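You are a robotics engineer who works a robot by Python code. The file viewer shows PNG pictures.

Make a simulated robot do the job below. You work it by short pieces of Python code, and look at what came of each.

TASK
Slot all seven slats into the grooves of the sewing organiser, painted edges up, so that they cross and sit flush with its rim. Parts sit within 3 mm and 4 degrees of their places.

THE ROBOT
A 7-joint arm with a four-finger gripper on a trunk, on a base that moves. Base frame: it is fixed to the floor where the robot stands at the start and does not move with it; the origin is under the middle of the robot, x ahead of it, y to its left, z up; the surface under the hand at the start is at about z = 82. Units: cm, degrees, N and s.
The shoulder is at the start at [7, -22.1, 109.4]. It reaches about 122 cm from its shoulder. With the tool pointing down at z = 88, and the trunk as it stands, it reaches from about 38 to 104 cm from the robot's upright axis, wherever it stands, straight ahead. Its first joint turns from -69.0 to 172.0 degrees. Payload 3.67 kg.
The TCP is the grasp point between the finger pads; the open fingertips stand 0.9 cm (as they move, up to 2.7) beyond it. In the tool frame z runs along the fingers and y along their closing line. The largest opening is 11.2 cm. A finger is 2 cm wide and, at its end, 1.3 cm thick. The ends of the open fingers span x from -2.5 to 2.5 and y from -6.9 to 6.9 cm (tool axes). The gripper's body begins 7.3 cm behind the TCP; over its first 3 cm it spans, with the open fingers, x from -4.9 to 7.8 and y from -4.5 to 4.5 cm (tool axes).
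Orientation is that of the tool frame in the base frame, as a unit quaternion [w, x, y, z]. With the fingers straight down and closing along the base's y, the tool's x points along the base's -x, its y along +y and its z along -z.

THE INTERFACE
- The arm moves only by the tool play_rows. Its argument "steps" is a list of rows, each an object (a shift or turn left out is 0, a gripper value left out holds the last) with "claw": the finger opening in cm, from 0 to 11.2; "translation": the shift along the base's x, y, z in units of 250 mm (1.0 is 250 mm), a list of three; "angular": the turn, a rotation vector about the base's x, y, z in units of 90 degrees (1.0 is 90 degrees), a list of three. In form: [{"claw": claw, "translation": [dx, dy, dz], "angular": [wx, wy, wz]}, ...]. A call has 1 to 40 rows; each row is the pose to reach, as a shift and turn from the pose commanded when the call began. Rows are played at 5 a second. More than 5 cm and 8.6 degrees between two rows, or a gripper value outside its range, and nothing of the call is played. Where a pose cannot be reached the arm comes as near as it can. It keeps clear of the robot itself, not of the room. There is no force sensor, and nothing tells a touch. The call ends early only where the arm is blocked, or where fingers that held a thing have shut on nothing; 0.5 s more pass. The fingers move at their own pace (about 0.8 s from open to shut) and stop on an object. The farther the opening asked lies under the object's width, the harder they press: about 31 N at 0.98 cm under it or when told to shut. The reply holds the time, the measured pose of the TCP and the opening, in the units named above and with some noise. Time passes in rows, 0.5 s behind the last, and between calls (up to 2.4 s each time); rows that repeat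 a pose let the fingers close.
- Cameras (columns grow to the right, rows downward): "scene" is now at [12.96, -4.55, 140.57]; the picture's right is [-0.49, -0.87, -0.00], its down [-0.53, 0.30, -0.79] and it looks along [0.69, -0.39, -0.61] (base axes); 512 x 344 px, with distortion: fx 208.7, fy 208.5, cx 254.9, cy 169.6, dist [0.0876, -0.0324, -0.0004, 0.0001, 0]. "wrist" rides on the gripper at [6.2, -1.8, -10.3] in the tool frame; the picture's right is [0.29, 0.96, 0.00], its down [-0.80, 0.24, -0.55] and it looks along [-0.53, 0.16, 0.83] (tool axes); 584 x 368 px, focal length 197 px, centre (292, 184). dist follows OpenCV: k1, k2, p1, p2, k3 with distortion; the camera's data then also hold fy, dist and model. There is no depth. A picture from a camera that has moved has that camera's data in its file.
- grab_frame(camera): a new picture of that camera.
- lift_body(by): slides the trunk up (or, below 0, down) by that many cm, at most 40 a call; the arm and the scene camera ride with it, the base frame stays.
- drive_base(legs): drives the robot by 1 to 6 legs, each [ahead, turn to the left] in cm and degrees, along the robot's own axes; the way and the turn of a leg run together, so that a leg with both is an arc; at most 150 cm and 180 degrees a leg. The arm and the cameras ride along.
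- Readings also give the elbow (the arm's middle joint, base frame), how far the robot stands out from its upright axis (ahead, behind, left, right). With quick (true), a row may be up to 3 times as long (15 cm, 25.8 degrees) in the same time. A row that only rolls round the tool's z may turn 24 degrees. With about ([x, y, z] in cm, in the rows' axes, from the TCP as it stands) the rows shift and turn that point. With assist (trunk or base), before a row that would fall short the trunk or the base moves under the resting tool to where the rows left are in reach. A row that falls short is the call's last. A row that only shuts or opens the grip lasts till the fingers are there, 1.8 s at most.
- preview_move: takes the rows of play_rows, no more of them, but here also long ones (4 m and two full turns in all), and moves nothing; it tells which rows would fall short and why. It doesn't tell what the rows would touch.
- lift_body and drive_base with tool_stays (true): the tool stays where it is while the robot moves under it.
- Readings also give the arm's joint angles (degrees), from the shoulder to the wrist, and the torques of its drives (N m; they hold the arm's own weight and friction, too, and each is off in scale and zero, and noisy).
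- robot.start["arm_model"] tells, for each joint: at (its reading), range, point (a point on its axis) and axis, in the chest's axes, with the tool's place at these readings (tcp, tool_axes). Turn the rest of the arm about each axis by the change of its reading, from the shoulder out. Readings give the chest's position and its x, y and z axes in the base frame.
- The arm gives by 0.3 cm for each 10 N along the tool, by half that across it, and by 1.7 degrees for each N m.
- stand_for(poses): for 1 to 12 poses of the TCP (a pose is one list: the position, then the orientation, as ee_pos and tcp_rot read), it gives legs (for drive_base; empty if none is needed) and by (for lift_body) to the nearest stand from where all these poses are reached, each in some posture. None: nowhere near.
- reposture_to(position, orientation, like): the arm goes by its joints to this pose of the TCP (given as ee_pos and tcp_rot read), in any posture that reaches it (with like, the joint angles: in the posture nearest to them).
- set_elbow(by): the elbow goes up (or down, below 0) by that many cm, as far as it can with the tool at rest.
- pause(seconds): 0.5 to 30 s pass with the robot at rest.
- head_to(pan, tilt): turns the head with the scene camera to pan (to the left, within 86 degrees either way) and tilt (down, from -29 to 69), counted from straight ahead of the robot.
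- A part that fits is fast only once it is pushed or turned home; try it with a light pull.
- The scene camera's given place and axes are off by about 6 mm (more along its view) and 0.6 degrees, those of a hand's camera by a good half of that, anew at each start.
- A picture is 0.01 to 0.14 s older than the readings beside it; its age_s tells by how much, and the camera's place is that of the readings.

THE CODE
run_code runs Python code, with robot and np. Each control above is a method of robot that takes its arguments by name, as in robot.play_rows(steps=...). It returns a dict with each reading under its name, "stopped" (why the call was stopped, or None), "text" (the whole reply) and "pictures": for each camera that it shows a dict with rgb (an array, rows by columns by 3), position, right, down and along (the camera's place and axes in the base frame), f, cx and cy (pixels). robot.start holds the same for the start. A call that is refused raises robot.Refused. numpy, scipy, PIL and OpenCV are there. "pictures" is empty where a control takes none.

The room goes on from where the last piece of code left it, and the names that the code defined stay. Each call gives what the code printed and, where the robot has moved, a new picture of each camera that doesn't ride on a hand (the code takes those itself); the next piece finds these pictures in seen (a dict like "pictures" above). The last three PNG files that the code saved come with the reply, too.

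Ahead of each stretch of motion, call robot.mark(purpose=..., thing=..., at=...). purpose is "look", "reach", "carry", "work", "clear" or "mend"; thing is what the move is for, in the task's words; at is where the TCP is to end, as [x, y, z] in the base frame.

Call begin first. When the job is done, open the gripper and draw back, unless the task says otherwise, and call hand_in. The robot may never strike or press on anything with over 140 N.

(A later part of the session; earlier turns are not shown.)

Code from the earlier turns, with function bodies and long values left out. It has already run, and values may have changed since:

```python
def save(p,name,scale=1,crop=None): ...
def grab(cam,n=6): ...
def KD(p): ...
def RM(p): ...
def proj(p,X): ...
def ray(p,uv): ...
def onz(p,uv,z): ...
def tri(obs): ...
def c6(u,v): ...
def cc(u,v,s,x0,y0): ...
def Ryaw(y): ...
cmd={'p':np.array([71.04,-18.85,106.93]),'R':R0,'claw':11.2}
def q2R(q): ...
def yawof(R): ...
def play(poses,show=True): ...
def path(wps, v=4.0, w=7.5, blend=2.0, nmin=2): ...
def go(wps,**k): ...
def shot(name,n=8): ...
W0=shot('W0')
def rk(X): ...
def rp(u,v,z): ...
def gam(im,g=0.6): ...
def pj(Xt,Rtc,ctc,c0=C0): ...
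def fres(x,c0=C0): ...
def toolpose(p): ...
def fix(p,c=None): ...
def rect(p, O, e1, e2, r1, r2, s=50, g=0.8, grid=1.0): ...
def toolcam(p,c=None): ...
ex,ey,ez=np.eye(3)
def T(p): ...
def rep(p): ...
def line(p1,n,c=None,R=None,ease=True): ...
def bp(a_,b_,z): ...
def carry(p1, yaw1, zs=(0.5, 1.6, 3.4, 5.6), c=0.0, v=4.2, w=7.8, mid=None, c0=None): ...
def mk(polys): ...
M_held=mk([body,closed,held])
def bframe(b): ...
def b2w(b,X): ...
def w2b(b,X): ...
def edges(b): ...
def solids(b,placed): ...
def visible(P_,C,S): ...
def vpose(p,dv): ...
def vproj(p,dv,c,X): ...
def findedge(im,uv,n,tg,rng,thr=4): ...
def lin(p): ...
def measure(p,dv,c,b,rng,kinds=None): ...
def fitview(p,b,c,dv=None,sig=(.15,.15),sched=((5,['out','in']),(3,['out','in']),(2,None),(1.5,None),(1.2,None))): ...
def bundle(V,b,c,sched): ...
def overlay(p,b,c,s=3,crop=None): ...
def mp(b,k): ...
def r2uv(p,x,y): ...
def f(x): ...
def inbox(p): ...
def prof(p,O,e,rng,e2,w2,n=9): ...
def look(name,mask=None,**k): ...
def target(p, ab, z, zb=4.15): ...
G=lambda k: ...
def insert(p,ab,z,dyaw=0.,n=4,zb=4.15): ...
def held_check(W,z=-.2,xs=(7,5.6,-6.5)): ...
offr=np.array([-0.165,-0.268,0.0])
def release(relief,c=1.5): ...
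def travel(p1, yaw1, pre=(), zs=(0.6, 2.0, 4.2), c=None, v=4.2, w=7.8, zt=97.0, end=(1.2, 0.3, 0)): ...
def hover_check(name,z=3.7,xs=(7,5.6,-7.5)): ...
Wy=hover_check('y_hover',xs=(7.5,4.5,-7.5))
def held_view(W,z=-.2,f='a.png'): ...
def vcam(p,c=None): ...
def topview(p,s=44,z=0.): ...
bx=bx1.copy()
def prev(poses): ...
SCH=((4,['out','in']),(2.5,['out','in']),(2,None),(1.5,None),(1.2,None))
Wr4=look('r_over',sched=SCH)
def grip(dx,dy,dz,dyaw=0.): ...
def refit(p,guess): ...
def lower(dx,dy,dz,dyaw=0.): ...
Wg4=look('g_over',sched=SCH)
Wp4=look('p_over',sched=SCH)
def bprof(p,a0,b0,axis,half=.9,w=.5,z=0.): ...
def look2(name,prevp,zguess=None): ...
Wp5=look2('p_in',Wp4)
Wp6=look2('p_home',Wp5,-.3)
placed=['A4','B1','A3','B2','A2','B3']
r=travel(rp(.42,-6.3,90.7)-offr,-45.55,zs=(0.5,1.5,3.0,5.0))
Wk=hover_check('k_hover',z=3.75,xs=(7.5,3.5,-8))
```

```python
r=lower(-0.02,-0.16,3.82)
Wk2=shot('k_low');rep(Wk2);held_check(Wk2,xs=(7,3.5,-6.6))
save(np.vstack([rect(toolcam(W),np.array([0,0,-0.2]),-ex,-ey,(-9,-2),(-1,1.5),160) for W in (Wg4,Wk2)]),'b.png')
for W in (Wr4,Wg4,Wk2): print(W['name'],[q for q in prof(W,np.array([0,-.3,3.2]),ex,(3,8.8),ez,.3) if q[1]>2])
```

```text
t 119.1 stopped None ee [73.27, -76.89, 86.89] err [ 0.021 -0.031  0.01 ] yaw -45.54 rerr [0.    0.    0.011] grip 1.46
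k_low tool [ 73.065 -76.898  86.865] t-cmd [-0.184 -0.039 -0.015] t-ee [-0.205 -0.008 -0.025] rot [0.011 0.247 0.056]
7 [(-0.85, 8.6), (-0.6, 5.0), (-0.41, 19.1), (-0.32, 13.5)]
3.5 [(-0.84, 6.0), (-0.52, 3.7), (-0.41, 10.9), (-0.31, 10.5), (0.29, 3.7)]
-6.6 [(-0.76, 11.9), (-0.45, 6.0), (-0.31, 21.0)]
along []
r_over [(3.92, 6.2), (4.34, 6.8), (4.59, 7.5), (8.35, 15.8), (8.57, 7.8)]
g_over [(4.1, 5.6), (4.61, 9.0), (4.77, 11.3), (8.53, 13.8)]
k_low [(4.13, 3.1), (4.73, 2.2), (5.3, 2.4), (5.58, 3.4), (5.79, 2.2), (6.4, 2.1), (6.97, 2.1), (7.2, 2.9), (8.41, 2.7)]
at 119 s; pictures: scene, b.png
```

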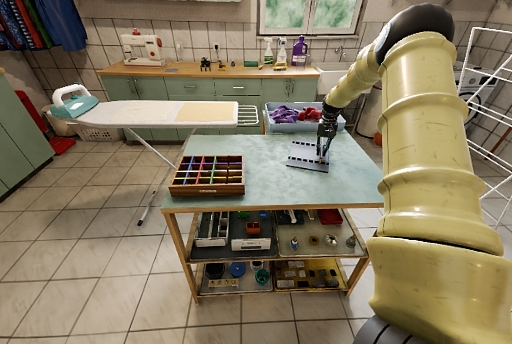

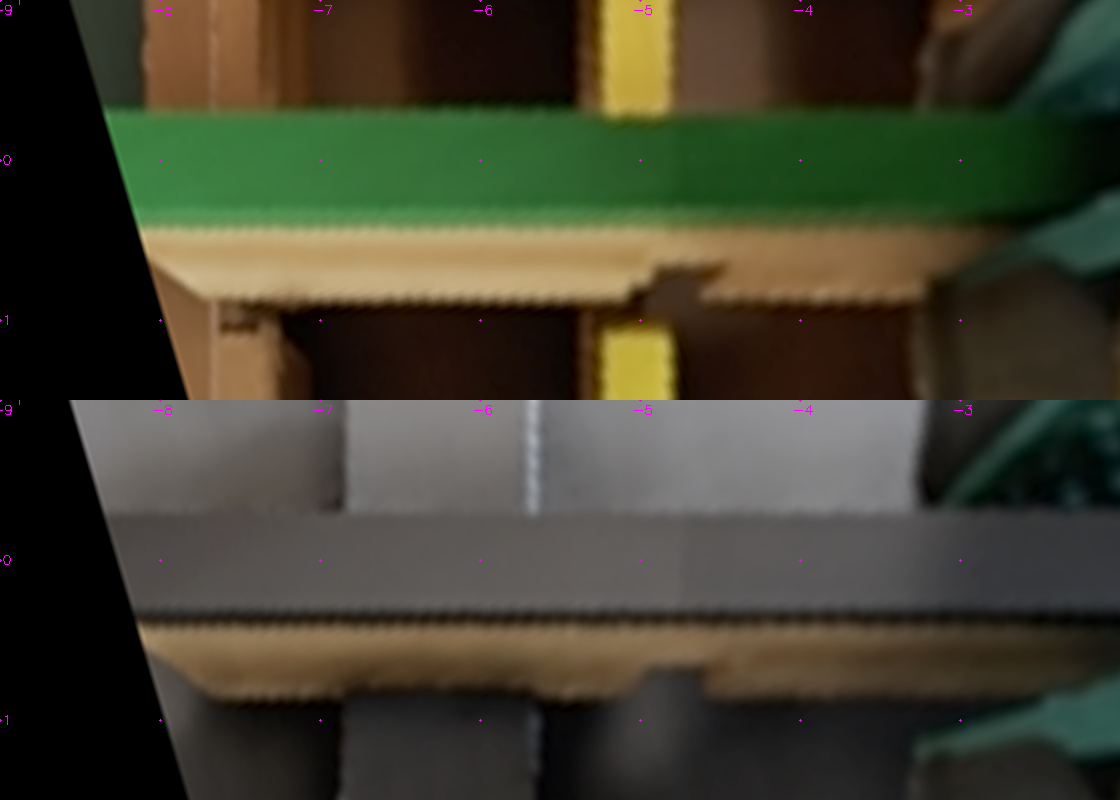

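```python
r=play([(cmd['p'],cmd['R'],0.)])
Wk3=shot('k_grip');rep(Wk3);held_check(Wk3,xs=(7,3.5,-6.6))
assert 0.4<r['grip_width']<0.75
robot.mark(purpose='carry',thing='black slat',at=[float(x) for x in b2w(bx,(G('A1'),9.22,-.2))])
off=np.array([-0.06,-0.23,-0.04])
r=travel(b2w(bx,(G('A1'),9.22,5.2))-off,bx[2],zs=(0.5,1.6,3.4,5.8),v=3.3,w=6.5,zt=97)
Wk4=look('k_over',sched=SCH); print(r['joint torques'],r['joint angles'],r['chest position']); held_check(Wk4,xs=(7,3.5,-6.6)); save(topview(Wk4),'a.png')
save(np.vstack([rect(toolcam(W),np.array([0,0,-0.2]),-ex,-ey,(-9,-2),(-1,1.5),160) for W in (Wg4,Wk4)]),'b.png')
for W in (Wg4,Wk4): print(W['name'],[q for q in prof(W,np.array([0,-.3,3.2]),ex,(3,8.8),ez,.3) if q[1]>2])
```

```text
t 119.8 stopped None ee [73.29, -76.92, 86.88] err [ 0.041 -0.061 -0.   ] yaw -45.54 rerr [0.15  0.061 0.011] grip 0.6
k_grip tool [ 73.08  -76.928  86.849] t-cmd [-0.169 -0.069 -0.031] t-ee [-0.21  -0.008 -0.031] rot [0.067 0.276 0.051]
7 [(-0.88, 8.0), (-0.62, 4.5), (-0.44, 17.8), (-0.35, 11.7)]
3.5 [(-0.87, 5.6), (-0.55, 3.8), (-0.44, 10.6), (-0.34, 8.7), (0.26, 7.2)]
-6.6 [(-0.81, 7.1), (-0.47, 6.0), (-0.34, 19.6)]
along []
t 125.2 stopped None ee [78.3, -29.49, 92.6] err [-0.077 -0.165  0.065] yaw -26.60 rerr [ 0.138  0.085 -0.022] grip 0.6
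k_over tcp in box [6.775 9.172 5.294] rot(a,b,z) [ 0.18  -0.13   0.032] dv [-0.001  0.001  0.044  0.038 -0.019 -0.079] sd [0.017 0.018 0.032 0.1   0.076 0.038] n 121 med 0.13 true-cmd [-0.158 -0.319  0.054]
[41.12, -7.09, 1.5, -13.69, -0.13, -0.3, 0.22] [140.6, 6.2, -2.2, 96.8, -4.9, -43.8, 24.5] [0.06, -0.04, 109.49]
7 [(-0.98, 5.4), (-0.88, 32.8), (-0.8, 7.5), (-0.64, 3.5), (-0.44, 31.4), (-0.32, 5.1), (0.26, 9.4)]
3.5 [(-0.87, 13.4), (-0.55, 3.6), (-0.44, 13.8), (-0.31, 3.9)]
-6.6 [(-0.8, 20.9), (-0.43, 12.8), (-0.29, 3.2), (0.26, 13.0)]
along []
g_over [(4.1, 5.6), (4.61, 9.0), (4.77, 11.3), (8.53, 13.8)]
k_over [(3.73, 2.1), (3.99, 11.3), (4.5, 8.8), (4.62, 18.9), (8.38, 9.9), (8.71, 6.2)]
at 125 s; pictures: scene, a.png, b.png
```

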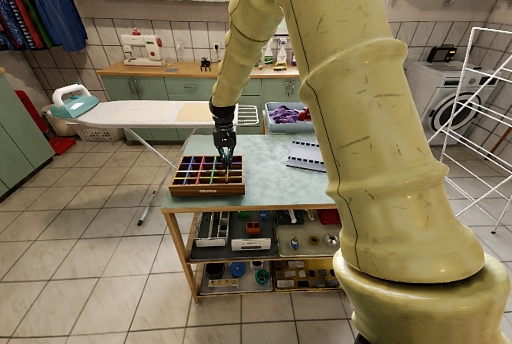

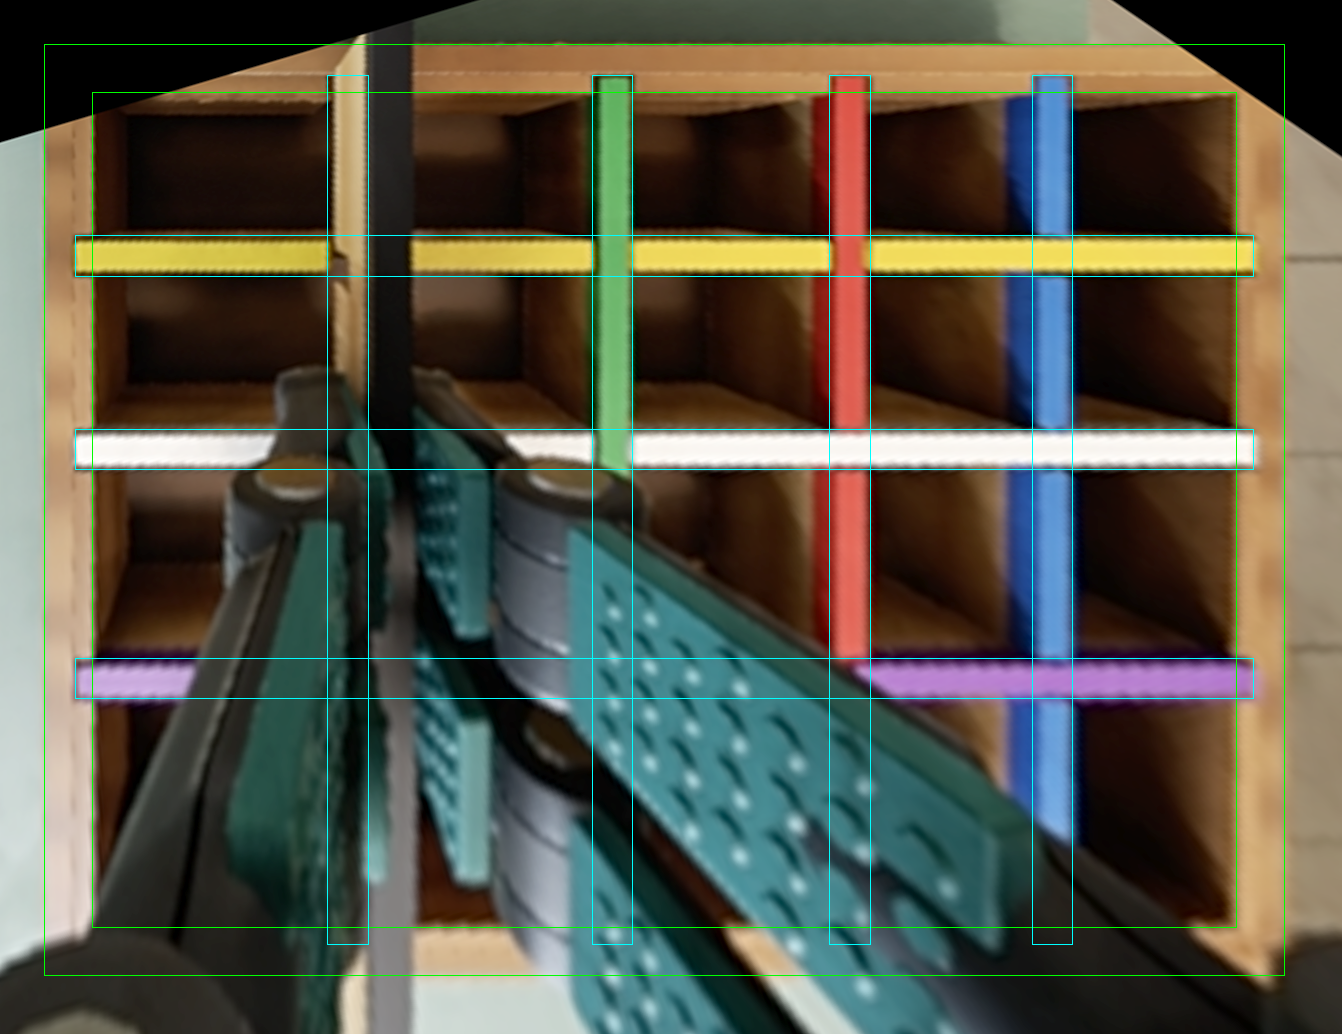

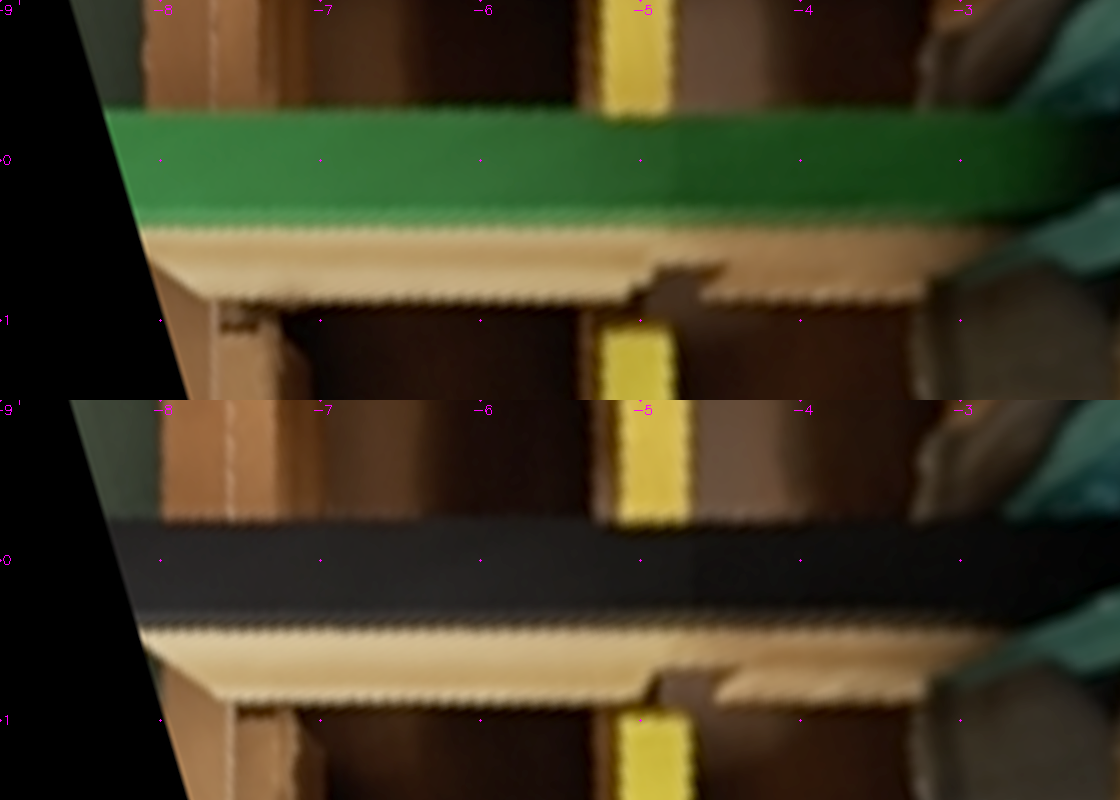

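```python
r=insert(Wk4,(G('A1')-.01,9.13),3.1,0.0,n=5)
Wk5=look2('k_in',Wk4); print(r['joint torques']); held_check(Wk5,xs=(7,3.5,-6.6)); save(topview(Wk5),'a.png')
print(bprof(Wk5,3,G('B2'),1),bprof(Wk5,15.5,G('B2'),1))
```

```text
t 126.8 stopped None ee [78.31, -29.47, 90.43] err [-0.096 -0.269  0.089] yaw -26.60 rerr [ 0.026  0.112 -0.022] grip 0.6
k_in guess [6.898 9.143 3.1  ] -> [6.958 9.16  3.079] [ 0.163 -0.154 -0.012] [-0.036  0.059 -0.047  0.029  0.027  0.016] 91 0.10697302208893568
[40.95, -4.83, 1.29, -13.74, -0.26, -0.16, 0.2]
7 [(-0.89, 24.3), (-0.8, 5.0), (-0.63, 4.9), (-0.43, 27.1), (0.27, 3.5)]
3.5 [(-0.88, 8.6), (-0.43, 10.5), (0.27, 3.3)]
-6.6 [(-0.8, 18.1), (-0.42, 12.7), (-0.29, 5.7), (0.35, 5.2)]
along []
[(-0.59, 5.7), (-0.32, 21.1), (0.36, 21.2)] [(-0.61, 4.5), (-0.34, 18.1), (0.37, 20.9)]
at 127 s; pictures: scene, a.png
```

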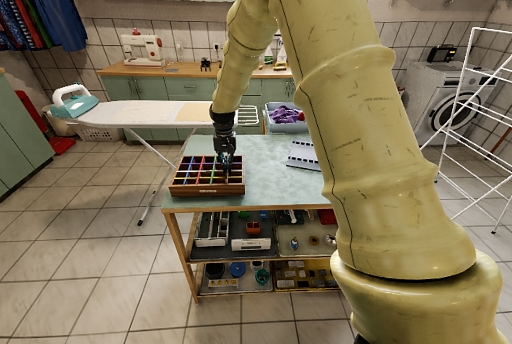

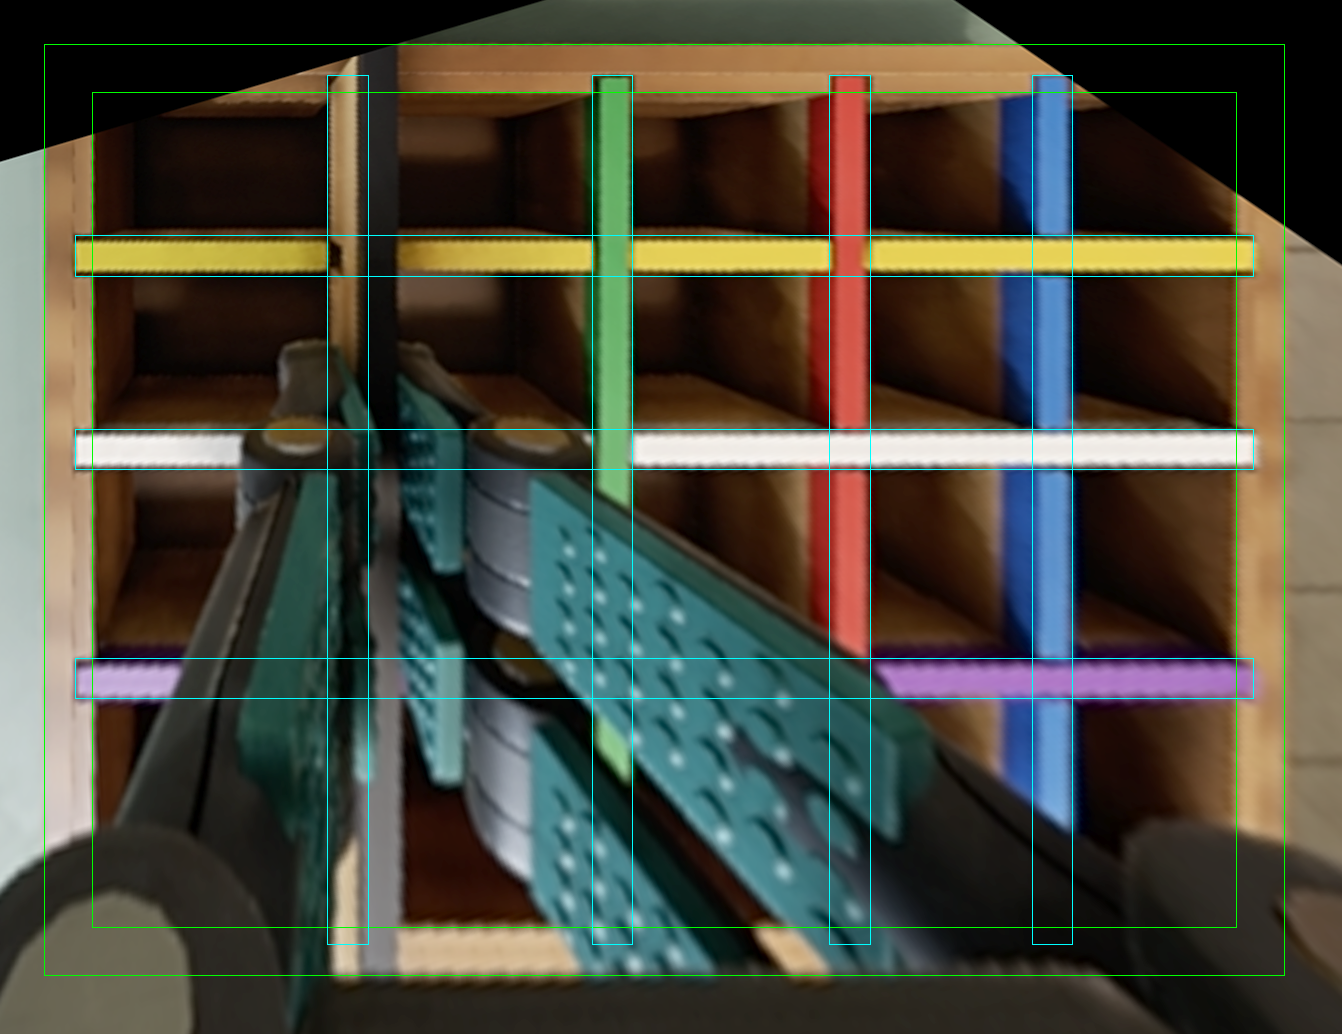

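```python
robot.mark(purpose='work',thing='black slat',at=[float(x) for x in b2w(bx,(G('A1'),9.16,-.2))])
r=insert(Wk5,(6.94,9.17),-0.68,0.0,n=6)
Wk6=look2('k_home',Wk5,-.2); print(r['joint torques']); held_check(Wk6,xs=(7,3.5,-6.6)); save(topview(Wk6),'a.png')
```

```text
t 128.5 stopped None ee [78.36, -29.25, 87.33] err [-0.062 -0.032  0.748] yaw -26.60 rerr [ 0.026  0.112 -0.022] grip 0.6
k_home guess [ 6.951  9.182 -0.2  ] -> [ 6.944  9.173 -0.097] [ 0.276 -0.122 -0.022] [-0.01   0.001  0.003 -0.043  0.003  0.068] 58 0.11267543629922713
[33.76, -4.98, 0.49, -9.97, -0.38, 1.2, 0.21]
7 [(-0.87, 5.7), (-0.53, 3.4), (-0.44, 9.9), (-0.34, 4.2)]
3.5 [(-0.44, 4.9), (0.26, 6.3)]
-6.6 [(-0.79, 6.8), (-0.54, 3.6), (-0.43, 6.6), (-0.32, 10.0), (0.34, 13.4)]
along []
at 129 s; pictures: scene, a.png
```

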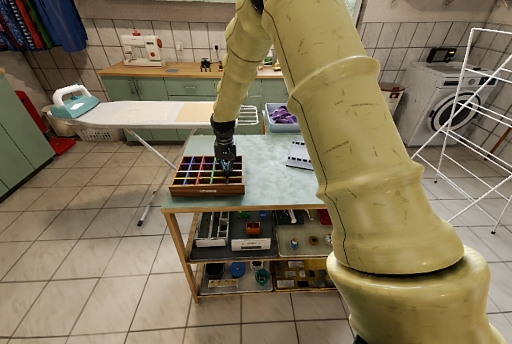

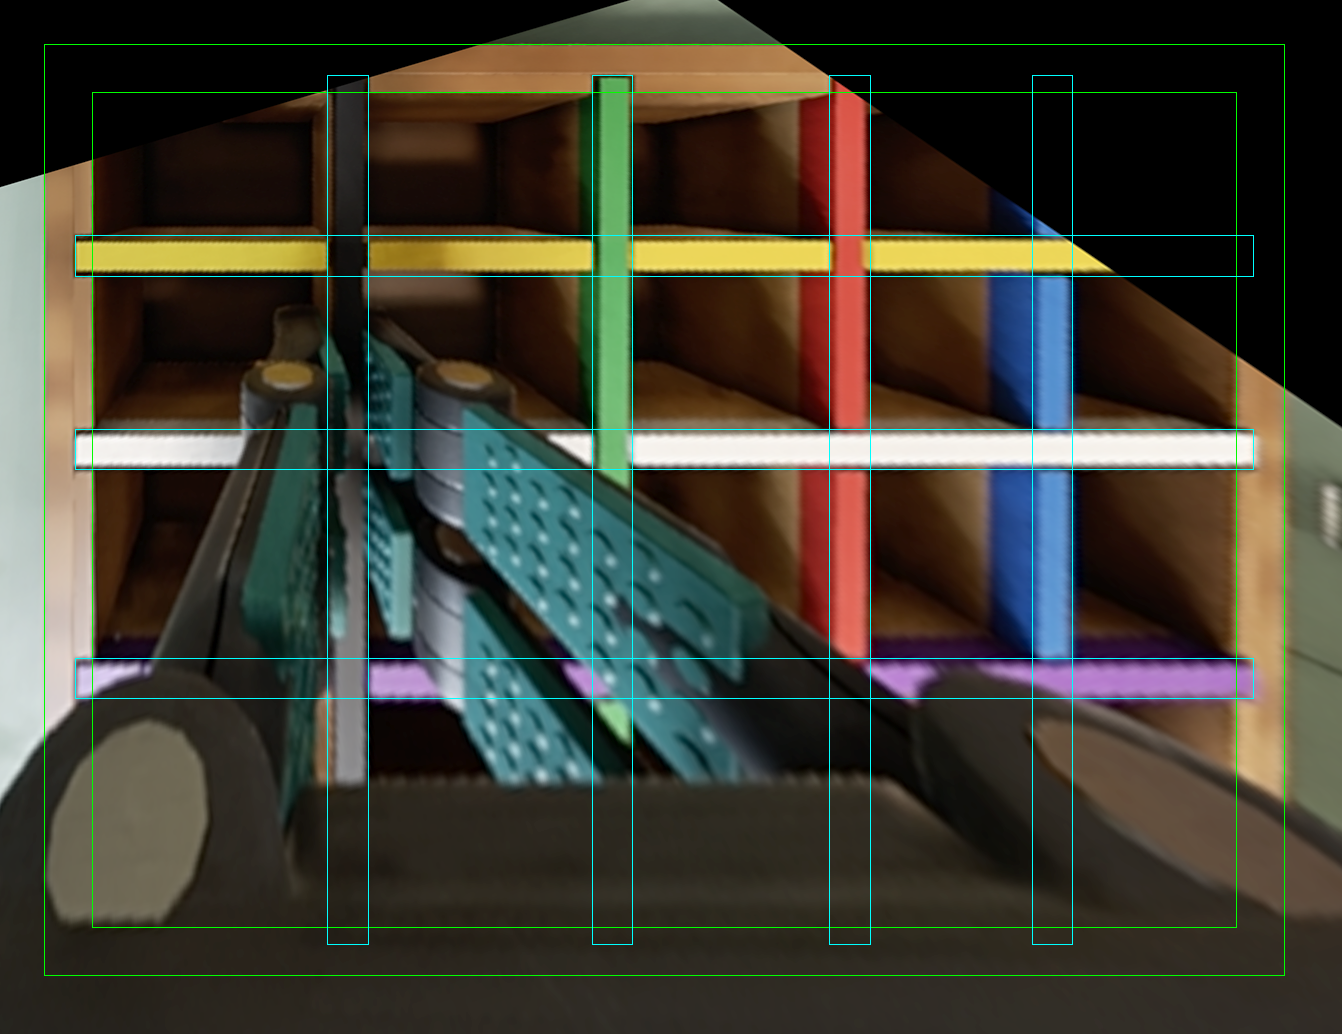

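```python
placed=['A4','B1','A3','B2','A2','B3','A1']
pe=b2w(bx,(4.5,8.0,16.0))-off
robot.mark(purpose='clear',thing='black slat',at=[float(x) for x in pe])
rows=release(.55);p0=rows[-1][0]
rows+=[(p0+[0,0,z],cmd['R'],1.5) for z in (0.5,1.5,3.0,5.0,7.3)]
A=rows[-1][0]
rows+=[(A+(pe-A)*np.array([k*k,k*k,k]),cmd['R'],c) for k,c in ((.28,4),(.55,7),(.78,10),(.93,11.2),(1,11.2))]
r=play(rows)
Wz=look('final',mask=W0['mask'],sched=SCH); save(topview(Wz),'a.png'); save(Wz,'w.png',2)
S4=grab('scene',10); save(S4,'s.png',7,(155,120,345,215))
```

```text
t 131.6 stopped None ee [76.28, -30.93, 103.44] err [ 0.067 -0.006  0.105] yaw -26.60 rerr [ 0.17  -0.276 -0.022] grip 11.16
final tcp in box [ 4.502  8.056 16.094] rot(a,b,z) [-0.309  0.228  0.012] dv [-0.089 -0.078  0.094  0.011 -0.134  0.057] sd [0.034 0.026 0.029 0.07  0.108 0.046] n 165 med 0.23 true-cmd [-0.008 -0.253  0.054]
at 132 s; pictures: scene, a.png, w.png, s.png
```

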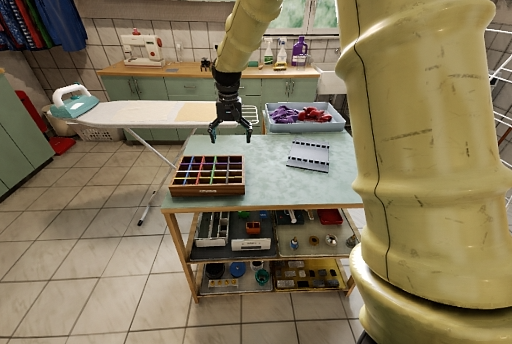

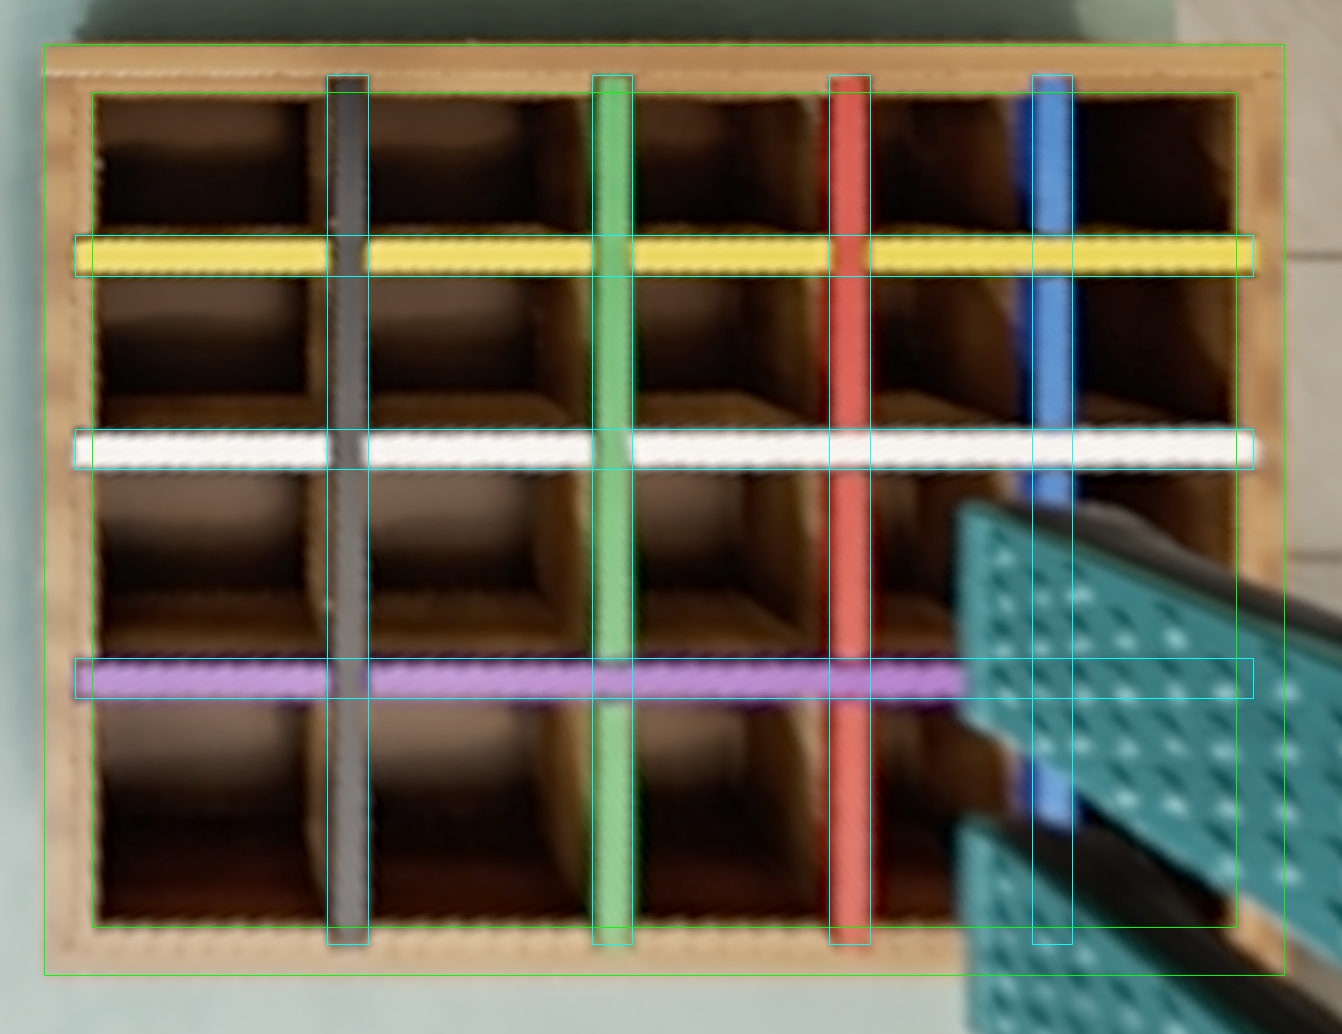

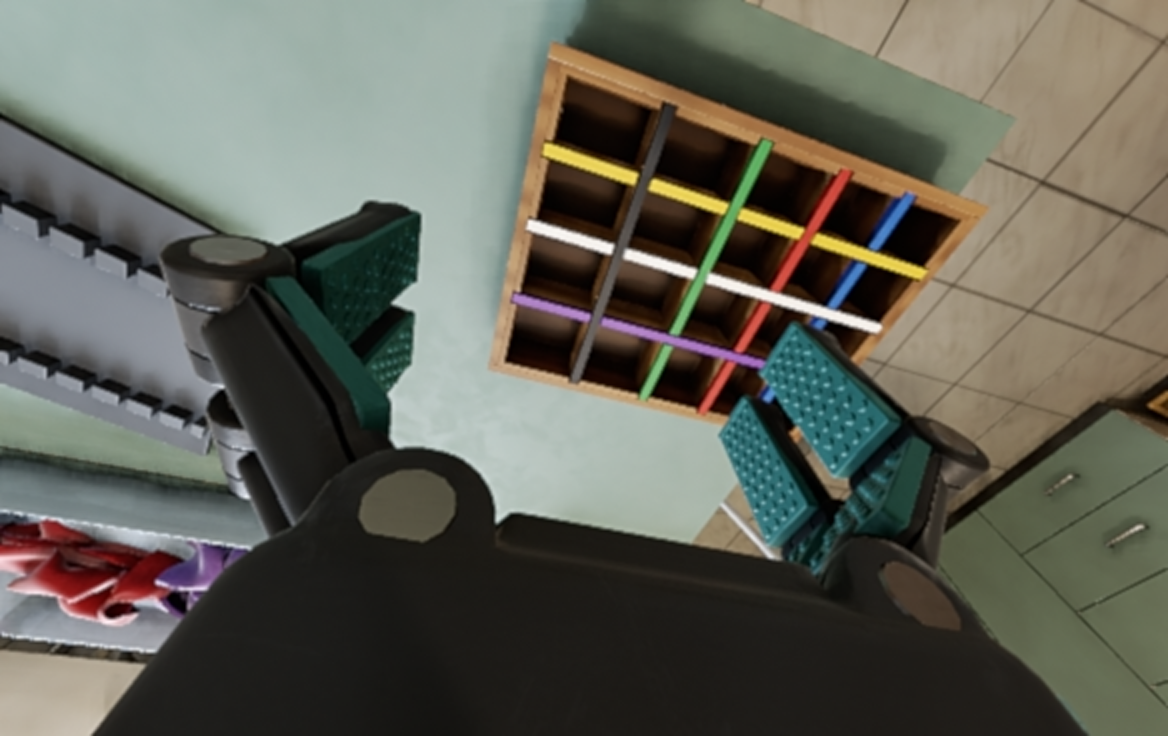

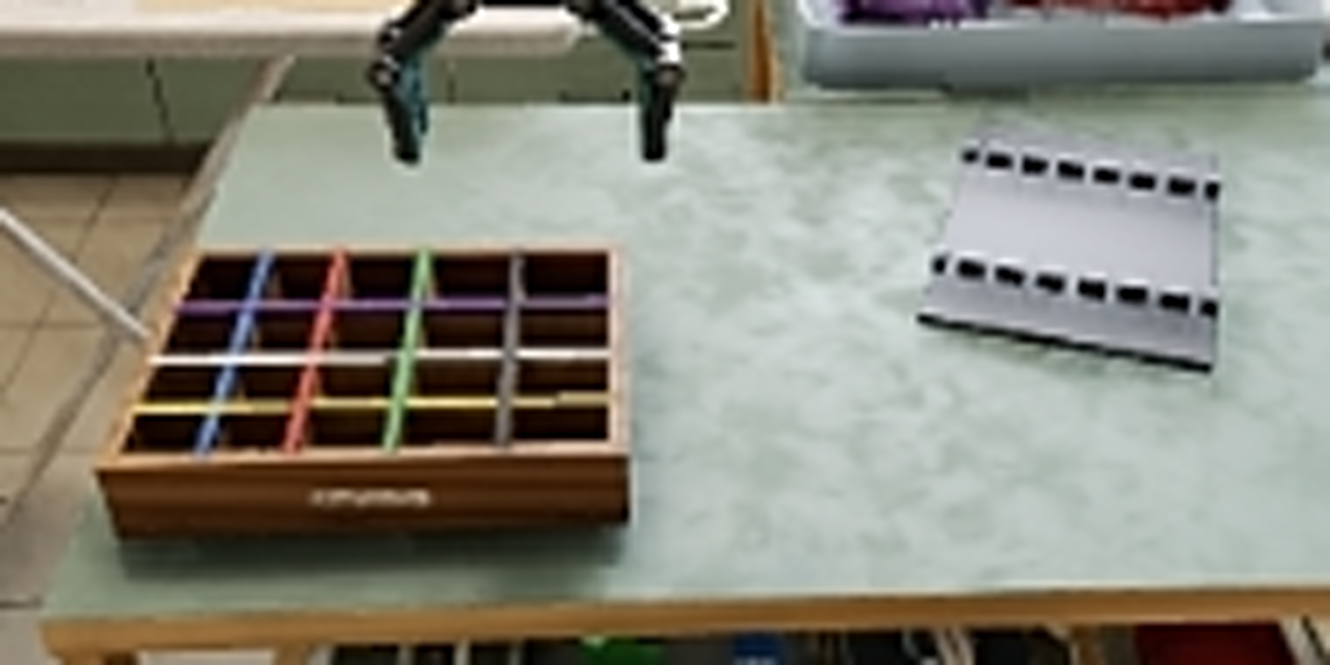

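Request:
hand_in()

```text
Handed in.
```

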